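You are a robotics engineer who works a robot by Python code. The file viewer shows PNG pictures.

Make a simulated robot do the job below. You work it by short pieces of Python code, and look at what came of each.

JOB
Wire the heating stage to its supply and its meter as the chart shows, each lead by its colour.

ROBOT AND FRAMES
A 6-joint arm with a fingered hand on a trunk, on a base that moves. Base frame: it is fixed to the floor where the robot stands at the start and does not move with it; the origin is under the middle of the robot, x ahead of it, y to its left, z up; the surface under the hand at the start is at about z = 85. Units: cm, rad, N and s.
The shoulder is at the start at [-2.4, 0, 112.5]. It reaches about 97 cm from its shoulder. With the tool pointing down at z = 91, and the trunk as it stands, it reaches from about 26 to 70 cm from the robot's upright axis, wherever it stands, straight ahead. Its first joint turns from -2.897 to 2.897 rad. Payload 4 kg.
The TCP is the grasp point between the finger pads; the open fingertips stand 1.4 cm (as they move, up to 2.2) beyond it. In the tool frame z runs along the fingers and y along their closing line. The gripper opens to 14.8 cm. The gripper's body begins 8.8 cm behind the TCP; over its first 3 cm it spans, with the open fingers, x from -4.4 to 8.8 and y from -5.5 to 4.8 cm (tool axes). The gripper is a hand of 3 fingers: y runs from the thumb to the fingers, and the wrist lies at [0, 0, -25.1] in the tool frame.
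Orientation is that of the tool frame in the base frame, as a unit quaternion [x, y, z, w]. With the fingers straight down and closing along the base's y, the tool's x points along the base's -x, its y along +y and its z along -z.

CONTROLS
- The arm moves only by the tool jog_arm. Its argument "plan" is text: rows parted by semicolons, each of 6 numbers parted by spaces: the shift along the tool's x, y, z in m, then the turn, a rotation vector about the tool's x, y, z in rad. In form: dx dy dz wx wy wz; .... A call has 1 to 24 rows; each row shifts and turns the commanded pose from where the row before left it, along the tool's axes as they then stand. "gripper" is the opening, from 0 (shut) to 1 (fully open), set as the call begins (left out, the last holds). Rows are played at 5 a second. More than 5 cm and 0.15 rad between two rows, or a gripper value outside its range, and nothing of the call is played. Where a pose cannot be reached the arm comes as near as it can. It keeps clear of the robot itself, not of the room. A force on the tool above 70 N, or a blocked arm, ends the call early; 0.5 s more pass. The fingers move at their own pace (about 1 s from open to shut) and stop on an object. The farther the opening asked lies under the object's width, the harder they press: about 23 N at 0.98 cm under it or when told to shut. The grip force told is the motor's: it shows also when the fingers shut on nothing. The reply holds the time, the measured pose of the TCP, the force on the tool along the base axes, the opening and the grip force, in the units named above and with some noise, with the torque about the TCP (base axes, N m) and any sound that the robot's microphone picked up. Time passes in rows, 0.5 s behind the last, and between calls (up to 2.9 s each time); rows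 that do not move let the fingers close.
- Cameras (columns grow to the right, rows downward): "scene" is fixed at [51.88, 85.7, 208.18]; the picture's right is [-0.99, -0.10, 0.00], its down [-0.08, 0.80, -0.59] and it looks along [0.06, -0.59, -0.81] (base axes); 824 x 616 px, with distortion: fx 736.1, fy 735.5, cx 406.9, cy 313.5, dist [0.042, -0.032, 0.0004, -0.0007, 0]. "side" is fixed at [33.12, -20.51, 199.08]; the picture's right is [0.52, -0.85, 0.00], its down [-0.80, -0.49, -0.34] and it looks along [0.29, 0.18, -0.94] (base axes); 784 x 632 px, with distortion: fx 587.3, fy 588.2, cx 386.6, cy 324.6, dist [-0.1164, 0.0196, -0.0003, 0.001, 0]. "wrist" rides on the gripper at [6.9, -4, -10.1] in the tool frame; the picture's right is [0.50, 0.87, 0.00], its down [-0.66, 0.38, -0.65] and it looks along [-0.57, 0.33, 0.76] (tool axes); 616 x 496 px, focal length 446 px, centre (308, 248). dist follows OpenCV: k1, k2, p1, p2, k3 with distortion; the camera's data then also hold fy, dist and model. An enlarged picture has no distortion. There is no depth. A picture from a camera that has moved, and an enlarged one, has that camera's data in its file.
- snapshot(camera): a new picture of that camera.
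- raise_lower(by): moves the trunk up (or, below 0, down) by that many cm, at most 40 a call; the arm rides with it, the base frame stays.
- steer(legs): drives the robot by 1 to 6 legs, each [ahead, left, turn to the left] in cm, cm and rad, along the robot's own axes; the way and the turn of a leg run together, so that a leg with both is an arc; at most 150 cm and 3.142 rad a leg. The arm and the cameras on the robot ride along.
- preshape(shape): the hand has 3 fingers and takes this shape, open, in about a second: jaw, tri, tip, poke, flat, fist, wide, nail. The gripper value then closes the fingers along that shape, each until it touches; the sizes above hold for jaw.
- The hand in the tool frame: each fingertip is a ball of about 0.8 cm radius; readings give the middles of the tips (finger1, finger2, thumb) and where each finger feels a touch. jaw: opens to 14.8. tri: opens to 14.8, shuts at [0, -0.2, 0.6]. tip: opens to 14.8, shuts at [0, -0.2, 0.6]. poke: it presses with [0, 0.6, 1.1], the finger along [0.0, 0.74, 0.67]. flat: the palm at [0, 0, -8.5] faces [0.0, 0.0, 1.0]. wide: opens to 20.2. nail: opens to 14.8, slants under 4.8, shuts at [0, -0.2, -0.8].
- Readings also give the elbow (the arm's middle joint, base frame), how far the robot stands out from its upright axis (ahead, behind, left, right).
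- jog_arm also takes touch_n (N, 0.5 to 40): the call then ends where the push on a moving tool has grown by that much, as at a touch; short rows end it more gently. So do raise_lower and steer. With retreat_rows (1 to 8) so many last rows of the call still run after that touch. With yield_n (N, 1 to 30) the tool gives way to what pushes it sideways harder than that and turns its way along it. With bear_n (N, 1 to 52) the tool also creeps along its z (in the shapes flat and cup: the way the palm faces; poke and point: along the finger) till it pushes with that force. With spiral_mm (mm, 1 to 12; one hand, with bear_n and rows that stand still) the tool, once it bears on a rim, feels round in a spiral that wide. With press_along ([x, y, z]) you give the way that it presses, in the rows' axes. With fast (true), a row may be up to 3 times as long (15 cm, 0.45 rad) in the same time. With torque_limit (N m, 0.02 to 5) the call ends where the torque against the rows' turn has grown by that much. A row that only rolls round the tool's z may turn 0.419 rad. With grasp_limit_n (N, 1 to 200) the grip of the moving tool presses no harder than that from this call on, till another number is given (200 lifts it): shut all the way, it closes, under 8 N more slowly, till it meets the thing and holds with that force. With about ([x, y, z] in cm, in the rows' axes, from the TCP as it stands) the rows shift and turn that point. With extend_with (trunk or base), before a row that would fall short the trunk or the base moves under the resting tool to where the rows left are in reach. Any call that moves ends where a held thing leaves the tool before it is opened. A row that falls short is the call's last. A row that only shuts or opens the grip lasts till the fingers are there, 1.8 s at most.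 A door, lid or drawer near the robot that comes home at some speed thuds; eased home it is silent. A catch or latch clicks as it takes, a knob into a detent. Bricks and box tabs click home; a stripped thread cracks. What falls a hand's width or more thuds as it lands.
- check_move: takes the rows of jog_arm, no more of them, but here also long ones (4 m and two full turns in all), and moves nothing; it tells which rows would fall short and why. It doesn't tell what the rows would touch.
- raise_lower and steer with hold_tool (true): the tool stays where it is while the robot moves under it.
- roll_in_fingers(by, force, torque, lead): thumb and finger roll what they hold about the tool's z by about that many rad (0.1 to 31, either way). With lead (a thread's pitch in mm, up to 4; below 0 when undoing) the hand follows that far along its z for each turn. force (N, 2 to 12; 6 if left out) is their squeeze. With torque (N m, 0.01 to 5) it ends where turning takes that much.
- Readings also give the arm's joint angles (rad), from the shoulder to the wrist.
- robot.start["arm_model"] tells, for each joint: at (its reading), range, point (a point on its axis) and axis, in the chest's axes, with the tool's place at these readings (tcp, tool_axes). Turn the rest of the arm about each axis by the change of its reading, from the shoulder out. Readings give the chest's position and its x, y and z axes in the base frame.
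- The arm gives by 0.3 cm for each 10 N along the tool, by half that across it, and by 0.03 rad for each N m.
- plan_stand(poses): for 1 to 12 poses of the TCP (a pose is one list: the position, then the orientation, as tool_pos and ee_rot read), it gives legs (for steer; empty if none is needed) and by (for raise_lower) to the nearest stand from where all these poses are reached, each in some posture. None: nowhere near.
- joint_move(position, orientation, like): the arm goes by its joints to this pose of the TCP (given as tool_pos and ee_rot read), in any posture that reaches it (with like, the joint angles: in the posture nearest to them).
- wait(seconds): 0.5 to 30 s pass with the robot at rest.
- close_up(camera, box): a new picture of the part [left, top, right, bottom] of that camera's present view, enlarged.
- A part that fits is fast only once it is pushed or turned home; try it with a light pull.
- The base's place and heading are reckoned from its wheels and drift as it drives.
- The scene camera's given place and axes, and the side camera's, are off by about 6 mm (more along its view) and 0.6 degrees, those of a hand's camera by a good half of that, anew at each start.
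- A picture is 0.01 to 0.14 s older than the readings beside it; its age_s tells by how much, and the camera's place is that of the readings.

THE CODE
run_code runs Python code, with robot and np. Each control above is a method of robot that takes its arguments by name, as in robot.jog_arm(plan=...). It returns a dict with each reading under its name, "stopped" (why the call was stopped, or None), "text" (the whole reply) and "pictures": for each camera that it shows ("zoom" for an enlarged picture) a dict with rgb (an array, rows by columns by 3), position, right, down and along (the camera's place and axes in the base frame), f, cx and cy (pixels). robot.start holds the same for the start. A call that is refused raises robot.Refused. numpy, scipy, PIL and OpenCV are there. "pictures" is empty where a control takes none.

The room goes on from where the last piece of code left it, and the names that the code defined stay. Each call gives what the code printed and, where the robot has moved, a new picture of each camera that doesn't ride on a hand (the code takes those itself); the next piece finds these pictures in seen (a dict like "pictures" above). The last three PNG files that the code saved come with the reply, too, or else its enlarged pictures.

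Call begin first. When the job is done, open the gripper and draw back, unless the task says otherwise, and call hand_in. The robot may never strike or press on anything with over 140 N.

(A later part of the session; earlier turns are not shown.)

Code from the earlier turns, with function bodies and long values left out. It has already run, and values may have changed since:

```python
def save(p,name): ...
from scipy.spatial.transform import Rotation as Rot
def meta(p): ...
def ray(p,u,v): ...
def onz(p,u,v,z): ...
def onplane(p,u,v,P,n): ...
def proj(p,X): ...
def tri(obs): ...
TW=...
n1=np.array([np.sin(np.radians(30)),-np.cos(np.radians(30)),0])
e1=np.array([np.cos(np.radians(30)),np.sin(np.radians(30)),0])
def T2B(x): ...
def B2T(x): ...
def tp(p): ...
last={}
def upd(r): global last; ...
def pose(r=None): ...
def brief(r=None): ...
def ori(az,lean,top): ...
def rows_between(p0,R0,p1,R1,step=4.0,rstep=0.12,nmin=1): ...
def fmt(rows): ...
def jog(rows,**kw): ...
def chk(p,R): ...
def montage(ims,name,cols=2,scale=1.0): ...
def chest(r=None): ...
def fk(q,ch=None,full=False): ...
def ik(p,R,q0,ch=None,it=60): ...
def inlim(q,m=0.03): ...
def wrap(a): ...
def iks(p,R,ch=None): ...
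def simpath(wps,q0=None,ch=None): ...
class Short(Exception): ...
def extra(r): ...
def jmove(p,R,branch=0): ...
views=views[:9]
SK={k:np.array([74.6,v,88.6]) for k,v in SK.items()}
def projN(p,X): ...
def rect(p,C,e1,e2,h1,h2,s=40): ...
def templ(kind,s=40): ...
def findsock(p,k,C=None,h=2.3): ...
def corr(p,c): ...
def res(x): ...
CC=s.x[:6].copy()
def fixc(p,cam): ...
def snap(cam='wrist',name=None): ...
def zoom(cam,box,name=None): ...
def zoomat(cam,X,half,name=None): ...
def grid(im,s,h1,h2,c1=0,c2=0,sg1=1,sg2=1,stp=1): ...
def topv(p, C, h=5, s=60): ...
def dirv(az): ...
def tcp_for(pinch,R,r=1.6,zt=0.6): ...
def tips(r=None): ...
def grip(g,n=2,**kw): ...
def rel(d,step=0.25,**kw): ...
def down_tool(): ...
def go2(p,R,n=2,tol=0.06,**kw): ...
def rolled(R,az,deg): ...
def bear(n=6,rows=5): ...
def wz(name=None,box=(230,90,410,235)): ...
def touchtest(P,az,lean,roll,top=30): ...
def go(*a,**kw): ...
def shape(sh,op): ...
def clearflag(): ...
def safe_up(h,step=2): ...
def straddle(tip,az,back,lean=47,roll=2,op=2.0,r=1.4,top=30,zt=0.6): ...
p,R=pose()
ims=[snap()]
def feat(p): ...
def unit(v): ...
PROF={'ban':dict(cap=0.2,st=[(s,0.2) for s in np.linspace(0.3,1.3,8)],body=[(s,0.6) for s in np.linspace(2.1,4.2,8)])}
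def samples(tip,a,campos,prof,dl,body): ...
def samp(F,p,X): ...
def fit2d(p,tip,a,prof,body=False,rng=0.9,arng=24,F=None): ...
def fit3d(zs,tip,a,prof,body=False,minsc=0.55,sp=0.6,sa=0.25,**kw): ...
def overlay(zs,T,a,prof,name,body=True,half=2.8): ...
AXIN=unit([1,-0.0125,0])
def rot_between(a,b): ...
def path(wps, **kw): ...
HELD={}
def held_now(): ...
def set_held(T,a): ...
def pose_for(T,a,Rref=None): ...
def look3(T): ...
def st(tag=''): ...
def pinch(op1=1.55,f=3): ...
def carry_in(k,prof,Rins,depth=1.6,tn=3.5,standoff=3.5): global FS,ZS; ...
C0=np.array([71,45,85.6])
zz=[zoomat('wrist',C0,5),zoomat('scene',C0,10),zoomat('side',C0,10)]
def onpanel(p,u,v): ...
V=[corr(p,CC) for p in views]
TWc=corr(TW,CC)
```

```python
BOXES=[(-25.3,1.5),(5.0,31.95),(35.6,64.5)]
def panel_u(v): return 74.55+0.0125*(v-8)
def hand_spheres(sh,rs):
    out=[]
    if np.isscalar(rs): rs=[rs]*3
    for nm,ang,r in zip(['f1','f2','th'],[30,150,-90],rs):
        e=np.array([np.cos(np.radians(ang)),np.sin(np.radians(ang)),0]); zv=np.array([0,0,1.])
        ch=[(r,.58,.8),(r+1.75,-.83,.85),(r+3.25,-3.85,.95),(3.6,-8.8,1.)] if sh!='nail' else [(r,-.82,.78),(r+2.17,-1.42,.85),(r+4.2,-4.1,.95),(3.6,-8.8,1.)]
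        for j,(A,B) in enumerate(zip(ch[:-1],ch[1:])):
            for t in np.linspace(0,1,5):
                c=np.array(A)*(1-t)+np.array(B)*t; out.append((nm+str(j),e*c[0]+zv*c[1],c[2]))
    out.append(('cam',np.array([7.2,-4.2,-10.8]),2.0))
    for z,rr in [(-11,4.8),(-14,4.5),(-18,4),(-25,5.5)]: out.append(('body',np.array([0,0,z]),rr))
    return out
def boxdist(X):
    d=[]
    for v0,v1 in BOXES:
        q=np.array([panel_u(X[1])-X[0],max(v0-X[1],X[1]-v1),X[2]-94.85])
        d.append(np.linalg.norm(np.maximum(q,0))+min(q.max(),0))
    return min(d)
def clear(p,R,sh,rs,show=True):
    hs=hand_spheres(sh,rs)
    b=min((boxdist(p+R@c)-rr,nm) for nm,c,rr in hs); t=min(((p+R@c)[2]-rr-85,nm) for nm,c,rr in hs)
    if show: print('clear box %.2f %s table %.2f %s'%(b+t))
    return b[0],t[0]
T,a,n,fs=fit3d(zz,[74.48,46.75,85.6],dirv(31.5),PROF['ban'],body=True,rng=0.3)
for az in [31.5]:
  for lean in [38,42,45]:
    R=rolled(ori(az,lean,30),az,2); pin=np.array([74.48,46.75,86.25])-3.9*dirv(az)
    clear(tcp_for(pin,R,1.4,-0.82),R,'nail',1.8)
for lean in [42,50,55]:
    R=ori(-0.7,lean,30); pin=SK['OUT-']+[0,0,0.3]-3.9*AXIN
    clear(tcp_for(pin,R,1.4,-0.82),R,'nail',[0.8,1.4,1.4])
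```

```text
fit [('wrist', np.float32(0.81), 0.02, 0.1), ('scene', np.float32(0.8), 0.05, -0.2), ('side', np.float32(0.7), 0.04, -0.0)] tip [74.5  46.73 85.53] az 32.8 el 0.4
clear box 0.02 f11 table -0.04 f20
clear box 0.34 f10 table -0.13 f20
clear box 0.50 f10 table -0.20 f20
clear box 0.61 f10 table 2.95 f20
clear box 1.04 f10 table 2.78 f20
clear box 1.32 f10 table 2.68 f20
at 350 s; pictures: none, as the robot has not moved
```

```python
go([60,40,98],ori(25,48,30))
shape('nail',2.1)
def straddle(tip,az,back,lean=42,roll=2,op=2.1,r=1.4,top=30,zt=-0.82,h=1.25,hover=4):
    R=rolled(ori(az,lean,top),az,roll); pin=np.array([tip[0],tip[1],85+h])-back*dirv(az)
    if abs(last['opening']-op)>0.35: grip(op/14.8,5,grasp_limit_n=200)
    p=tcp_for(pin,R,r,zt)
    b,_=clear(p,R,last['shape'],op/2+0.8); assert b>0.2
    go(p+[0,0,hover]-(1.5*dirv(az) if b<1.5 else 0),R,quiet=True)
    go2(p+[0,0,0.9],R,step=1.5)
    r_=rel([0,0,-1.5],step=0.12,touch_n=3,quiet=True); print(tips()-[0,0,85],extra(r_)[:1]); return pin,R
pin,R=straddle([74.5,46.73],32.8,4.1)
ims=[snap()]
grip(1.7/14.8,4); bear(5,5)
ims.append(snap())
grip(0,6,grasp_limit_n=6); print(tips()[:,2])
ims.append(snap())
set_held(np.array([74.5,46.73,85.6]),dirv(32.8))
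p,R=pose(); path([(p+[-0.3,0,1.8],R,0.4,1),(p+[-4.5,-1,2.3],R,1.5,1)]); st()
ims.append(snap())
for i in range(2):
    upd(robot.wait(seconds=5)); ims.append(snap()); st(); print(last['fingertips'])
montage([i['rgb'][100:330,170:470] for i in ims],'a.png',3,1.6)
T,a=held_now(); ZS=look3(T); T2,a2,n,FS=fit3d(ZS,T,a,PROF['ban']); overlay(ZS,T2,a2,PROF['ban'],'b.png');
```

```text
go err 0.23 cm 0.006 rad p [59.88 39.9  97.83] q [-0.33  0.5   0.    1.9  -0.26 -0.21  1.19] F [-0.13  0.38 -0.4 ] []
grip 2.07 0.1 [[1.6, 0.95, -0.88], [-1.53, 0.92, -0.84], [-0.02, -1.77, -0.81]] F [-0.07 -0.    0.1 ] []
clear box 0.44 f10 table -0.15 f20
Traceback (most recent call last):
  File "code46", line 12, in <module>
    pin,R=straddle([74.5,46.73],32.8,4.1)
          ~~~~~~~~^^^^^^^^^^^^^^^^^^^^^^^
  File "code46", line 9, in straddle
    go(p+[0,0,hover]-(1.5*dirv(az) if b<1.5 else 0),R,quiet=True)
    ~~^^^^^^^^^^^^^^^^^^^^^^^^^^^^^^^^^^^^^^^^^^^^^^^^^^^^^^^^^^^
  File "code30", line 4, in go
    r=_go(*a,**kw)
  File "code12", line 8, in go
    if not ok: raise Short('path fails at %s'%qs[-1])
               ^^^^^^^^^^^^^^^^^^^^^^^^^^^^^^^^^^^^^^
Short: path fails at [-0.29  0.89  0.    1.29 -2.18 -0.23  3.02]
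at 356 s; pictures: scene, side
```

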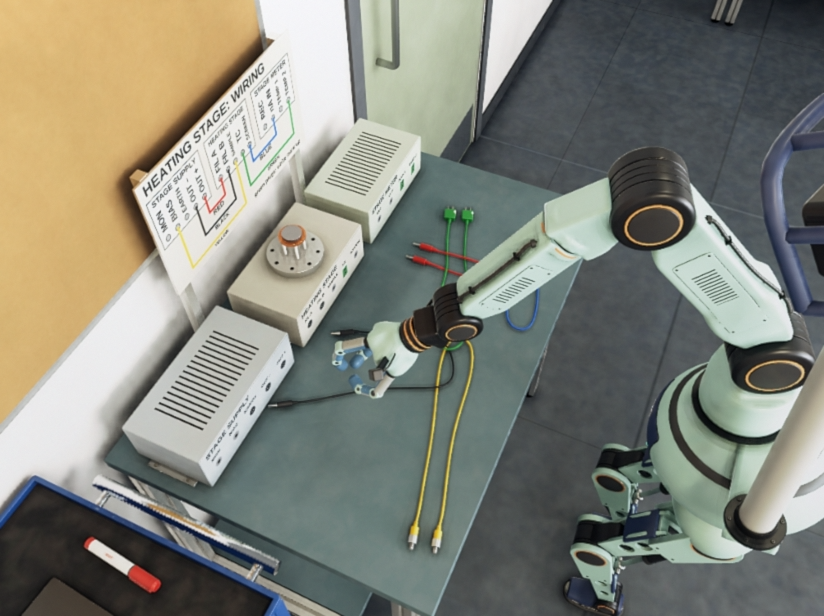

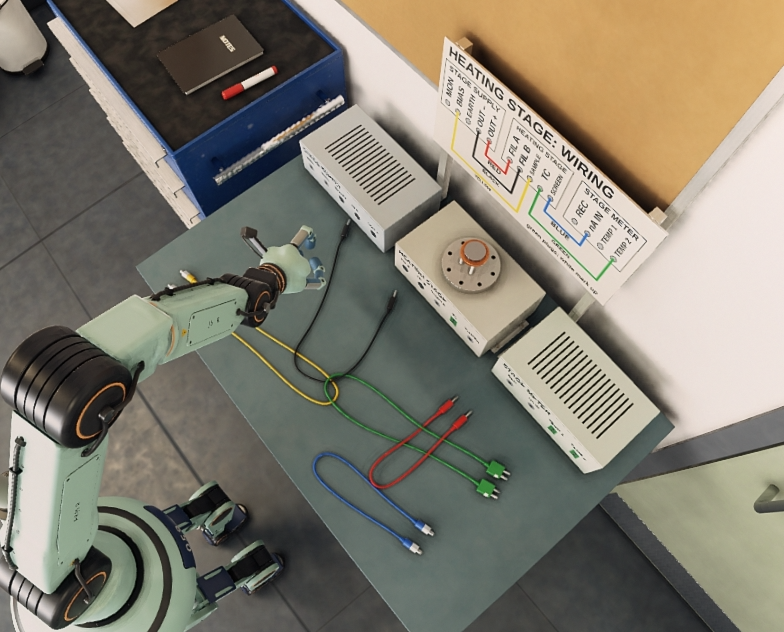

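```python
go([50,32,112],ori(15,55,30))
jmove([50,30,120],ori(10,30,30),1)
r=upd(robot.raise_lower(by=-8)); print(r['text'])
```

```text
go err 0.22 cm 0.007 rad p [ 50.04  32.21 111.98] q [-0.31 -0.02  0.    2.29  0.25 -0.24  0.79] F [-0.44 -0.25  0.1 ] []
jmove [ 50.01  29.92 120.07] [-0.291, -0.023, 0.0, 1.796, -0.133, 0.726, 1.232] None []
t: 360.8
tool_pos: [56.95, 12.59, 111.98]
ee_rot: [0.949, 0.18, 0.244, 0.083]
force: [-0.8, 0.4, 0.3]
wrist_torque: [0.0, -0.02, -0.04]
opening: 2.07
finger_force: 0.1
shape: nail
fingertips: [[1.6, 0.95, -0.88], [-1.53, 0.92, -0.84], [-0.02, -1.77, -0.81]]
joint angles: [-0.295, -0.038, 0.0, 1.751, -0.152, 0.742, 1.237]
elbow: [10.59, 15.0, 140.58]
trunk travel left (down, up): [-19.5, 12.2]
robot x, y, heading: [5.25, 15.77, -0.32]
stands out: [54.4, 31.0, 35.9, 26.0]
chest position: [-1.01, 18.01, 104.93]
chest axes: [[0.9333, -0.3101, -0.181], [0.3153, 0.949, 0.0], [0.1718, -0.0571, 0.9835]]
at 361 s; pictures: scene, side
```

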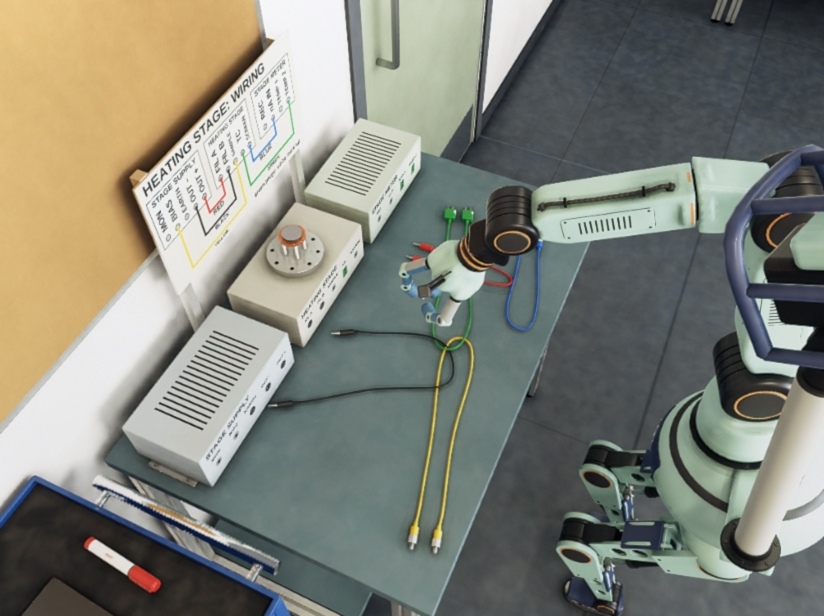

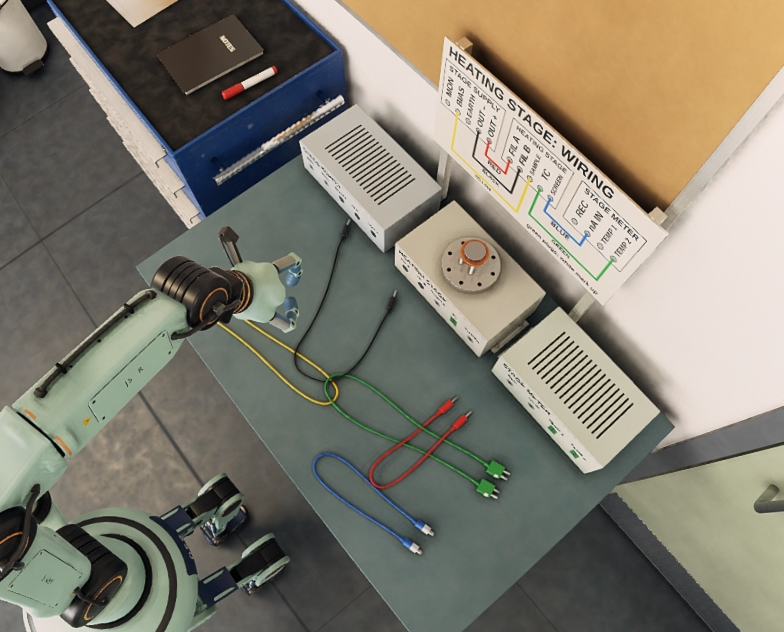

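```python
r=upd(robot.raise_lower(by=-9)); print(r['stopped'],r['stands out'],r['joint angles'],pose()[0],chest()[0])
for v in [-21,-9,8,13,23,28,39,44,55]:
    print(v,iks([71,v,89.2],ori(0,42,30))[1],iks([71,v,89.2],ori(0,52,30))[1])
pin,R=straddle([74.5,46.73],32.8,4.1)
ims=[snap()]
grip(1.7/14.8,4); bear(5,5)
ims.append(snap())
grip(0,6,grasp_limit_n=6); print(tips()[:,2])
ims.append(snap())
set_held(np.array([74.5,46.73,85.6]),dirv(32.8))
p,R=pose(); path([(p+[-0.3,0,1.8],R,0.4,1),(p+[-4.5,-1,2.3],R,1.5,1)]); st()
ims.append(snap())
for i in range(2):
    upd(robot.wait(seconds=5)); ims.append(snap()); st(); print(last['fingertips'])
montage([i['rgb'][100:330,170:470] for i in ims],'a.png',3,1.6)
T,a=held_now(); ZS=look3(T); T2,a2,n,FS=fit3d(ZS,T,a,PROF['ban']); overlay(ZS,T2,a2,PROF['ban'],'b.png');
```

```text
None [54.4, 31.7, 35.9, 26.0] [-0.309, -0.082, 0.0, 1.766, -0.176, 0.738, 1.26] [ 50.01  29.98 103.06] [-6.11 16.98 96.05]
-21 (array([0.62, 0.86, 0.  , 0.73, 0.69, 0.83, 0.14]), True) (array([ 0.64,  0.78,  0.  ,  0.99,  1.09,  0.65, -0.26]), True)
-9 (array([0.45, 0.62, 0.  , 1.17, 0.72, 0.57, 0.14]), True) (array([ 0.47,  0.58,  0.  ,  1.35,  1.28,  0.44, -0.42]), True)
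8 (array([0.17, 0.47, 0.  , 1.43, 0.42, 0.33, 0.55]), True) (array([ 0.18,  0.44,  0.  ,  1.59,  1.56,  0.16, -0.59]), True)
13 (array([0.08, 0.45, 0.  , 1.45, 0.21, 0.3 , 0.8 ]), True) (array([ 0.08,  0.42,  0.  ,  1.61,  1.75,  0.07, -0.74]), True)
23 (array([-0.11,  0.45,  0.  ,  1.45, -0.3 ,  0.31,  1.4 ]), True) (array([-0.11,  0.42,  0.  ,  1.61, -1.65,  0.11,  2.75]), True)
28 (array([-0.2 ,  0.48,  0.  ,  1.41, -0.49,  0.35,  1.63]), True) (array([-0.21,  0.44,  0.  ,  1.57, -1.52,  0.19,  2.66]), True)
39 (array([-0.39,  0.57,  0.  ,  1.26, -0.69,  0.51,  1.91]), True) (array([-0.4 ,  0.53,  0.  ,  1.43, -1.34,  0.37,  2.55]), True)
44 (array([-0.47,  0.63,  0.  ,  1.15, -0.72,  0.59,  1.96]), True) (array([-0.48,  0.59,  0.  ,  1.33, -1.26,  0.46,  2.5 ]), True)
55 (array([-0.62,  0.86,  0.  ,  0.73, -0.69,  0.83,  1.95]), True) (array([-0.64,  0.78,  0.  ,  0.99, -1.09,  0.65,  2.35]), True)
clear box 0.44 f10 table -0.15 f20
go2 err [0.01 0.07 0.02] ang 0.004 F [-0.73  0.28 -0.1 ] []
STOP stopped in row 10: the force on the tool changed by as much as was asked; the commanded pose now lies on the row's line, as far along as the tool got
[[72.64 45.51  3.04]
 [71.76 43.18  1.13]
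 [70.08 45.77  1.19]] ['touch: [-, [-3.89, 1.7, -0.85], -]']
grip 1.65 0.0 [[1.41, 0.83, -0.84], [-1.44, 0.8, -0.84], [-0.01, -1.72, -0.81]] F [-0.01  0.07  0.7 ] ['touch: [-, [-3.69, 1.64, -0.8], -]']
bear [71.94 45.16 86.05] [[1.41, 0.83, -0.84], [-1.31, 0.94, -0.77], [-0.01, -1.72, -0.81]] [87.77 86.13 86.11] [-0.43  0.54  3.56] 0.1 ['touch: [-, [-3.58, 1.64, -0.81], -]']
grip 0.67 6.5 [[0.43, 0.23, -1.19], [-1.06, 0.89, -0.79], [0.03, -1.25, -0.71]] F [-0.41 -0.32  3.21] ['touch: [[-0.06, 0.1, -0.41], [-0.77, 0.28, -0.05], [-0.53, -0.82, 0.01]]']
[87.23 86.24 86.18]
 t 375.9 tip [70.01 45.82 87.72] op 0.7 4.0 F [-0.63 -0.   -0.1 ] [[0.08, -0.12, -0.17], [-0.93, 0.13, -0.16], [-0.39, -0.87, -0.3]] None
 t 381.0 tip [70.02 45.78 87.68] op 0.69 3.1 F [-0.03 -0.   -0.15] [None, [-0.89, 0.22, -0.26], [-0.35, -0.88, -0.18]] None
[[0.51, 0.22, -0.98], [-1.03, 0.7, -0.84], [0.1, -1.19, -0.82]]
 t 386.0 tip [70.02 45.78 87.68] op 0.69 3.2 F [-0.06  0.03 -0.17] [None, [-0.77, 0.22, -0.32], [-0.42, -0.84, -0.23]] None
[[0.47, 0.3, -0.96], [-1.0, 0.85, -0.89], [0.1, -1.19, -0.82]]
fit [('wrist', np.float32(0.85), 0.04, -0.1), ('scene', np.float32(0.92), 0.11, 0.2), ('side', np.float32(0.01), 0.93, 21.9)] tip [69.83 46.32 87.72] az 38.0 el -5.4
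at 386 s; pictures: scene, side, a.png, b.png
```

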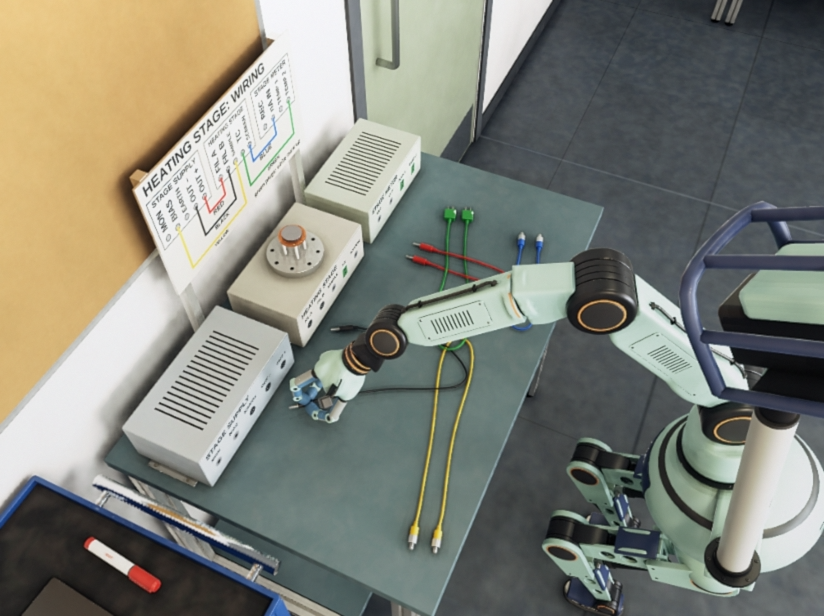

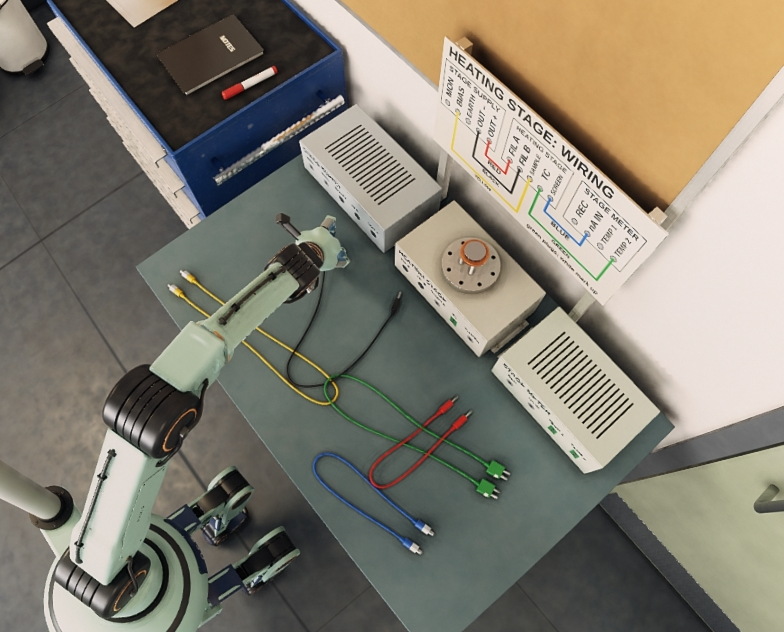

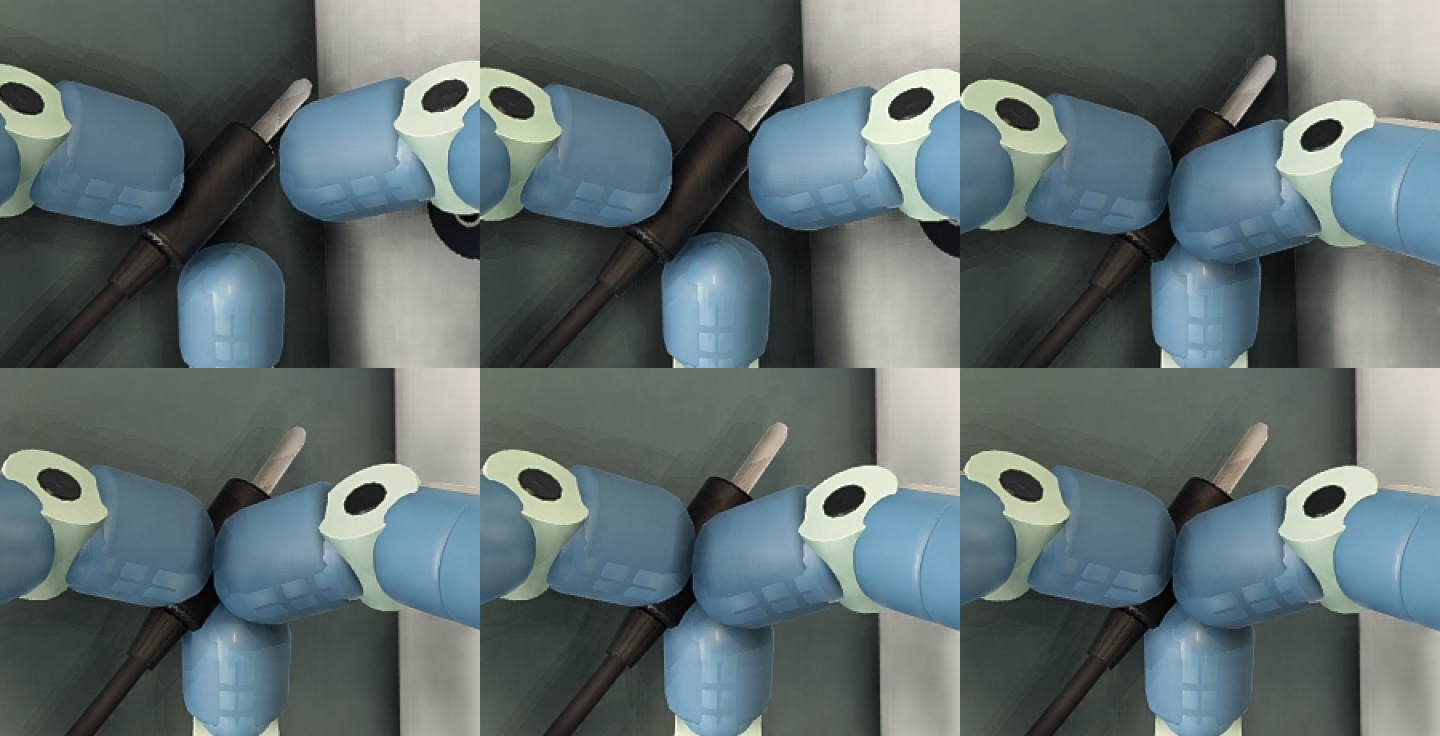

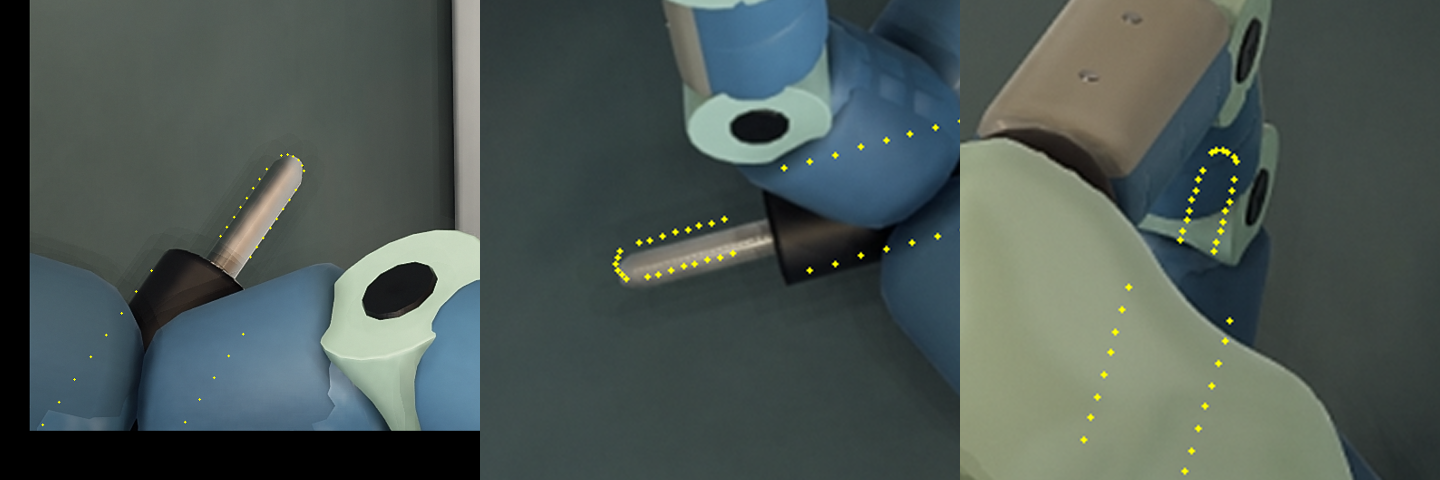

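```python
def look(k,T,prof,name='a.png',**kw):
    zs=look3(T); w=zoomat('wrist',SK[k],3.5); f=findsock(w,k,h=1.9)
    if f and f[1]>0.7:
        v=unit(SK[k]-w['position']); d=SK[k]-f[2]; d-=v*(d@v); zs[0]['position']=zs[0]['position']+d
        print('wrist shift',d,'score %.2f'%f[1])
    else: print('socket not seen by wrist',f and f[1])
    for z in zs[1:]:
        f=findsock(z,k,h=1.7)
        if f and f[1]>0.8:
            v=unit(SK[k]-z['position']); d=SK[k]-f[2]; d-=v*(d@v); z['position']=z['position']+d
    T2,a2,n,fs=fit3d(zs,T,held_now()[1],prof,**kw); overlay(zs,T2,a2,prof,name); return T2,a2,n
def goh(T,a,Rref=None,**kw):
    p,R=pose_for(T,a,Rref); return go(p,R,**kw)
grip(0,3,grasp_limit_n=12)
set_held(T2,a2)
S=SK['OUT-']
p1,R1=pose_for(S-3.5*AXIN,AXIN,rolled(ori(-0.7,42,30),0,2))
ok,qs=simpath([(p1,R1)]); print(ok,qs[-1],np.abs(np.diff(qs,axis=0)).max(0))
go(p1,R1,step=1.5,rstep=0.06,still=2); st()
T2,a2,n=look('OUT-',held_now()[0],PROF['ban'])
```

```text
grip 0.0 5.6 [[0.45, 0.31, -0.82], [-0.79, 0.5, -0.7], [-0.05, -0.97, -0.59]] F [0.07 0.1  0.06] ['stopped in row 3: the held thing left the tool; the commanded pose is now the measured one']
True [-0.52  0.58  0.    1.33 -1.09  0.56  2.46] [0.01 0.01 0.   0.01 0.11 0.03 0.14]
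go err 0.21 cm 0.008 rad p [68.5  44.61 89.05] q [-0.53  0.58  0.    1.32 -1.1   0.56  2.48] F [ 0.02 -0.16 -0.2 ] []
 t 390.4 tip [71.71 44.7  88.96] op 0.0 11.9 F [ 0.02 -0.16 -0.2 ] None None
wrist shift [ 0.04  0.17 -0.07] score 0.93
fit [('wrist', np.float32(0.11), 0.38, -45.5), ('scene', np.float32(0.07), 1.14, 8.9), ('side', np.float32(0.25), 1.15, 16.1)] tip [71.71 44.7  88.96] az -0.9 el 0.4
at 390 s; pictures: scene, side, a.png
```

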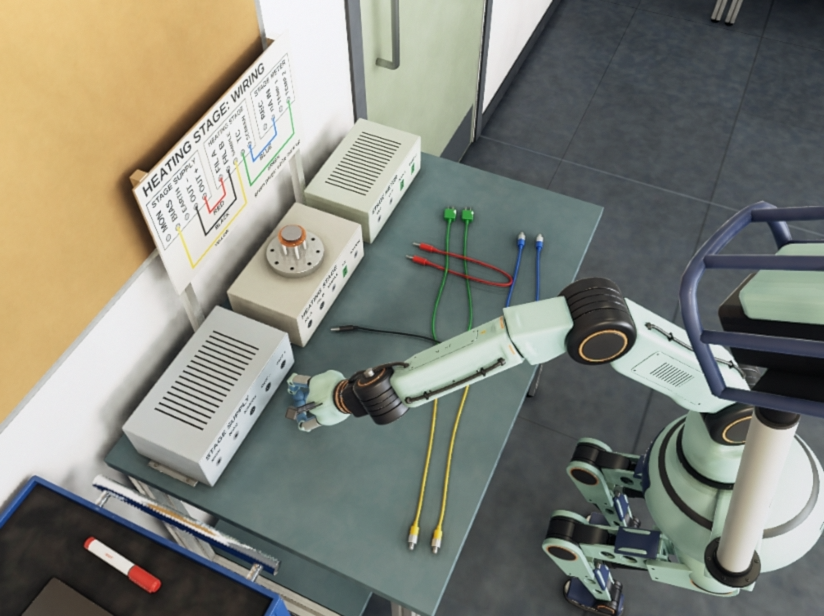

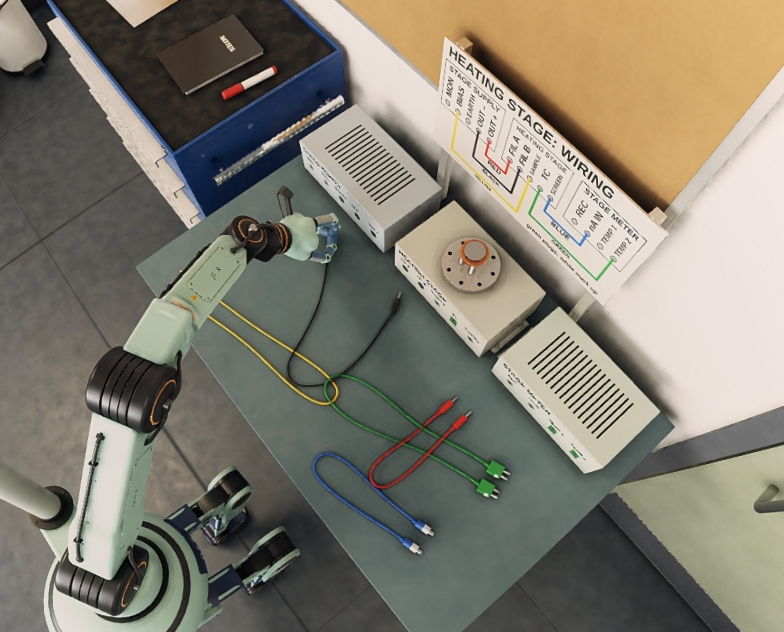

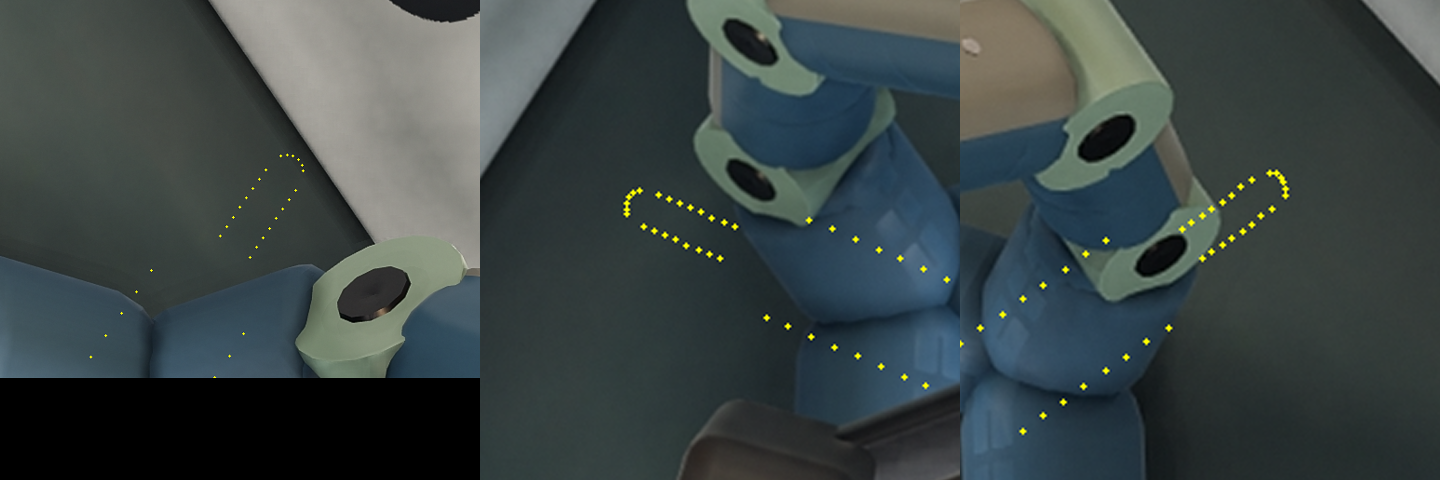

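```python
def locate(C0,h=4.5,s=55,name='a.png',cams=('wrist','scene','side')):
    C0=np.array(C0,float)
    zz=[zoomat(c,C0,h+0.5 if c=='wrist' else 10) for c in cams]
    montage([topv(z,C0,h,s) for z in zz],name,3); return zz
rel([-5,-2,7],step=2)
grip(9/14.8,4,grasp_limit_n=200)
zz=locate([68,45,85.6])
```

```text
go err 0.17 cm 0.008 rad p [63.52 42.53 95.9 ] q [-0.55  0.37  0.    1.49 -1.04  0.61  2.41] F [ 0.95 -0.95 -0.3 ] []
grip 8.89 0.0 [[4.64, 2.59, 0.54], [-4.49, 2.56, 0.64], [-0.02, -5.3, 0.62]] F [ 0.02  0.26 -0.07] []
at 394 s; pictures: scene, side, a.png
```

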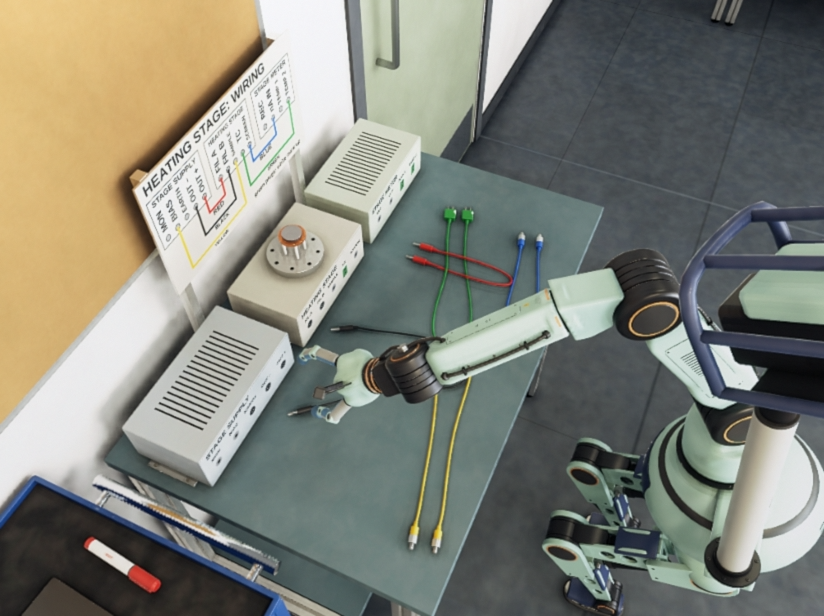

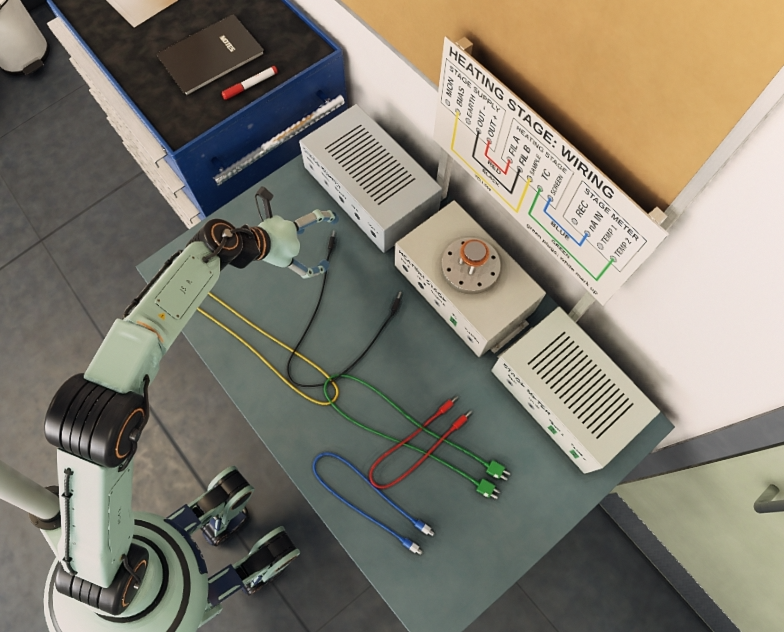

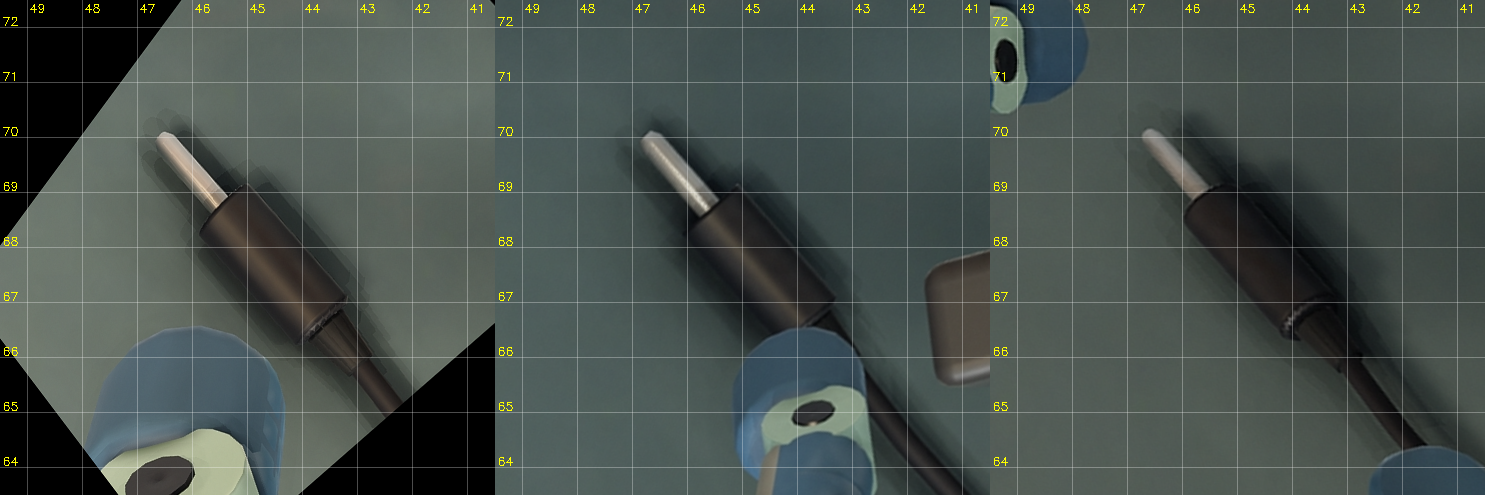

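```python
def fit_flat(z,tip,az,prof,zc):
    f=fit2d(z,np.array([tip[0],tip[1],zc]),dirv(az),prof,body=True,rng=0.6,arng=15)
    T=f['o']+f['d']*(zc-f['o'][2])/f['d'][2]; a=unit(np.cross(f['n'],[0,0,1])); a*=np.sign(a@dirv(az))
    azz=np.degrees(np.arctan2(a[1],a[0])); print('flat',T,'az %.1f score %.2f'%(azz,f['score'])); return T,azz
def held_ok():
    t=last.get('touch'); 
    if not t or sum(x is not None for x in t)<2: raise Short('not held')
def nailpick(T,az,back,lean=39,f=5,op=2.1,op1=1.7,r=1.4,h=1.15,roll=1):
    straddle(T,az,back,lean=lean,roll=roll,op=op,r=r,h=h)
    rr=jog([np.zeros(6)]*4,gripper=op1/14.8); bear(5,5)
    grip(0,6,grasp_limit_n=f); held_ok()
    set_held(T,dirv(az))
    p,R=pose(); path([(p+[0,0,1.8],R,0.4,1),(p+[0,0,3.5],R,1,1)]); st('lifted'); print(last['fingertips']); held_ok()
def plan_go(p1,R1,step=1.5,rstep=0.06,leans=(0,-8,-15,8,15,-22),**kw):
    # straight move, or by a waypoint with another lean if the wrist would whip round
    p0,R0=pose(); best=None
    Rm=R0@Rot.from_rotvec(Rot.from_matrix(R0.T@R1).as_rotvec()/2).as_matrix(); sd=unit(np.cross(Rm[:,2],[0,0,1]))
    for dl in leans:
        wps=[(p1,R1)] if dl==0 else [((p0+p1)/2+[0,0,1.0],Rot.from_rotvec(sd*np.radians(dl)).as_matrix()@Rm),(p1,R1)]
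        ok,qs=simpath(wps); m=np.abs(np.diff(qs,axis=0)).max()
        if ok and (best is None or m<best[0]): best=(m,wps,dl)
        if ok and m<0.16: break
    if best is None: raise Short('no path')
    print('path rate %.2f dl %d'%(best[0],best[2]))
    for p,R in best[1]: r=go(p,R,step=step,rstep=rstep,quiet=True,**kw)
    return r
T,az=fit_flat(zz[0],[70.07,46.58],40.5,PROF['ban'],85.6)
grip(2.1/14.8,5); plan_go(np.array([66.5,43.5,91]),rolled(ori(az,39,30),az,1),3,0.1)
nailpick(T,az,4.05)
Rins=rolled(ori(-0.7,39,30),0,1)
plan_go(*pose_for(S-3.5*AXIN,AXIN,Rins),still=1); st(); held_ok()
T2,a2,n=look('OUT-',held_now()[0],PROF['ban'])
```

```text
flat [70.04 46.59 85.6 ] az 40.8 score 0.93
grip 2.07 0.1 [[1.57, 0.79, -0.75], [-1.61, 0.93, -0.79], [-0.04, -1.82, -0.78]] F [ 0.02  0.17 -0.01] []
path rate 0.11 dl 0
clear box 4.61 f11 table -0.12 f20
go2 err [-0.15  0.33 -0.01] ang 0.008 F [-0.41  0.92  0.3 ] []
STOP stopped in row 10: the force on the tool changed by as much as was asked; the commanded pose now lies on the row's line, as far along as the tool got
[[68.47 45.49  2.68]
 [67.96 42.73  1.08]
 [65.9  45.21  1.04]] ['touch: [-, [-3.95, 1.73, -0.81], -]']
bear [67.72 44.86 85.97] [[1.42, 0.83, -0.83], [-1.4, 0.92, -0.85], [0.0, -1.59, -0.81]] [87.64 86.14 86.13] [-0.48 -0.15  3.69] 0.0 ['touch: [-, [-3.68, 1.76, -0.7], [-0.49, -3.95, -0.73]]']
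grip 0.76 5.0 [[0.65, 0.45, -0.93], [-1.16, 0.87, -0.76], [0.08, -1.3, -0.71]] F [-0.48 -0.43  4.26] ['touch: [[0.11, 0.18, -0.26], [-0.92, 0.26, -0.09], [-0.51, -0.83, -0.04]]']
lifted t 409.3 tip [70.21 46.65 88.91] op 0.78 3.4 F [-0.41 -0.66  0.8 ] [[0.22, 0.04, -0.3], [-1.02, 0.26, -0.11], [-0.48, -0.78, -0.21]] None
[[0.72, 0.38, -0.82], [-1.21, 0.81, -0.81], [0.03, -1.38, -0.77]]
path rate 0.08 dl 0
 t 412.4 tip [71.56 44.63 88.77] op 0.77 3.3 F [ 0.38 -0.51 -0.1 ] [[0.2, 0.09, -0.13], [-0.98, 0.18, -0.14], [-0.44, -0.76, -0.19]] None
wrist shift [ 0.02  0.06 -0.02] score 0.93
fit [('wrist', np.float32(0.88), 0.0, -0.1), ('scene', np.float32(0.77), 0.01, 0.3), ('side', np.float32(0.63), 0.01, -0.0)] tip [71.76 45.08 88.4 ] az 4.0 el -5.3
at 412 s; pictures: scene, side, a.png
```

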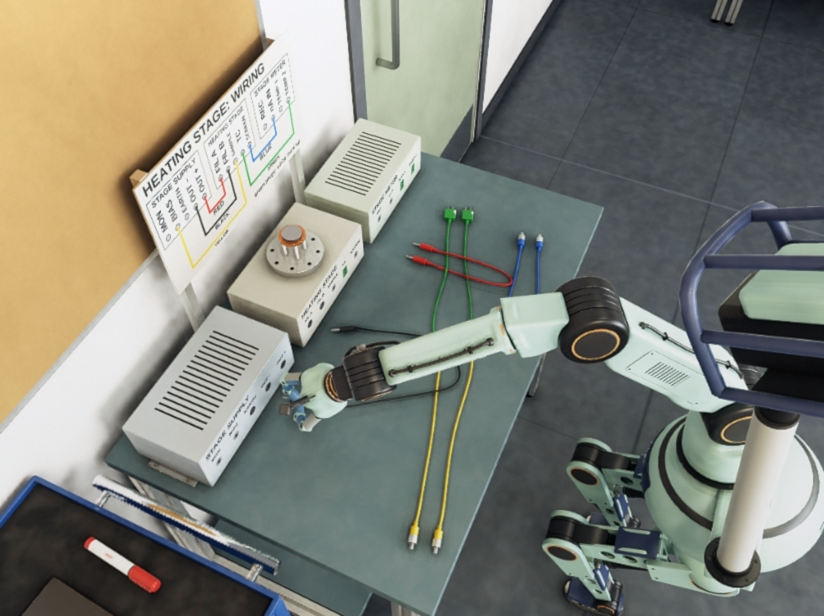

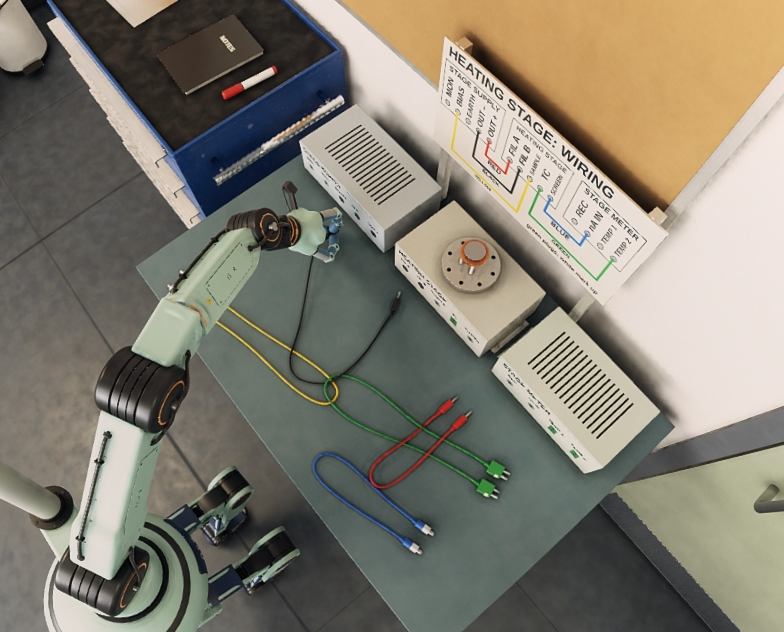

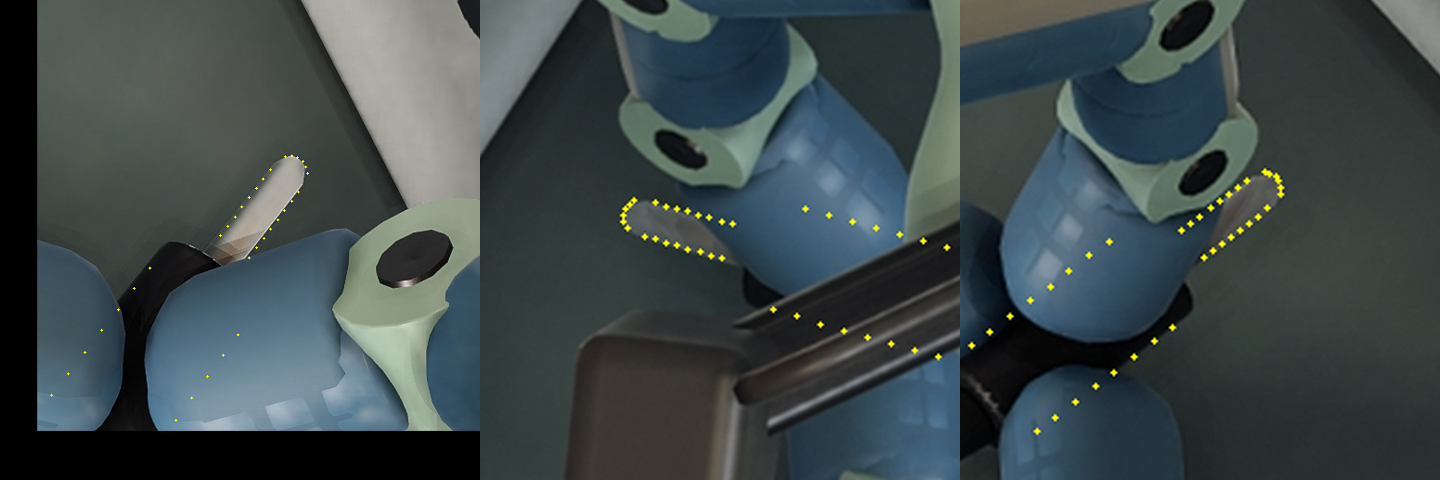

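```python
set_held(T2,a2)
goh(S-3.3*AXIN,AXIN,step=1,rstep=0.05,still=1); st(); held_ok()
T2,a2,n=look('OUT-',held_now()[0],PROF['ban'],'b.png')
if n>=2: set_held(T2,a2)
goh(S-0.9*AXIN,AXIN,step=0.8,rstep=0.05,still=1); print(held_now()[0]-S)
goh(S-0.5*AXIN,AXIN,step=0.2,rstep=0.05,still=1); print(held_now()[0]-S); st()
def show(name='a.png',prof=None):
    T,a=held_now(); Z=look3(T); overlay(Z,T,a,prof or PROF['ban'],name); return Z
Z=show()
rs=np.linalg.norm(np.array(last['fingertips'])[:,:2],axis=1); clear(*pose(),'nail',rs)
```

```text
go err 0.16 cm 0.010 rad p [68.79 44.72 89.17] q [-0.52  0.6   0.    1.25 -0.92  0.6   2.27] F [-0.85  0.35 -1.  ] ['touch: [[0.28, 0.09, -0.13], [-1.01, 0.27, -0.26], [-0.54, -0.78, -0.19]]']
 t 413.4 tip [71.96 44.69 88.78] op 0.77 3.6 F [-0.85  0.35 -1.  ] [[0.28, 0.09, -0.13], [-1.01, 0.27, -0.26], [-0.54, -0.78, -0.19]] None
wrist shift [ 0.01  0.04 -0.01] score 0.93
fit [('wrist', np.float32(0.92), 0.01, -0.4), ('scene', np.float32(0.78), 0.02, 2.1), ('side', np.float32(0.86), 0.0, -0.5)] tip [71.8  44.74 88.62] az 0.2 el 1.0
go err 0.17 cm 0.005 rad p [71.06 44.55 89.37] q [-0.5   0.66  0.    1.1  -0.81  0.65  2.15] F [0.85 0.6  0.  ] ['touch: [[0.36, 0.12, -0.05], [-0.98, 0.22, -0.14], [-0.54, -0.81, -0.21]]']
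[-1.06 -0.05  0.01]
go err 0.06 cm 0.004 rad p [71.62 44.57 89.33] q [-0.49  0.68  0.    1.06 -0.78  0.67  2.1 ] F [0.16 0.16 0.2 ] ['touch: [[0.19, 0.03, -0.15], [-0.98, 0.2, -0.15], [-0.39, -0.85, -0.22]]']
[-0.5  -0.03 -0.05]
 t 415.6 tip [74.62 44.54 88.73] op 0.77 3.4 F [0.16 0.16 0.2 ] [[0.19, 0.03, -0.15], [-0.98, 0.2, -0.15], [-0.39, -0.85, -0.22]] None
clear box 1.33 f10 table 3.22 f20
at 416 s; pictures: scene, side, b.png, a.png
```

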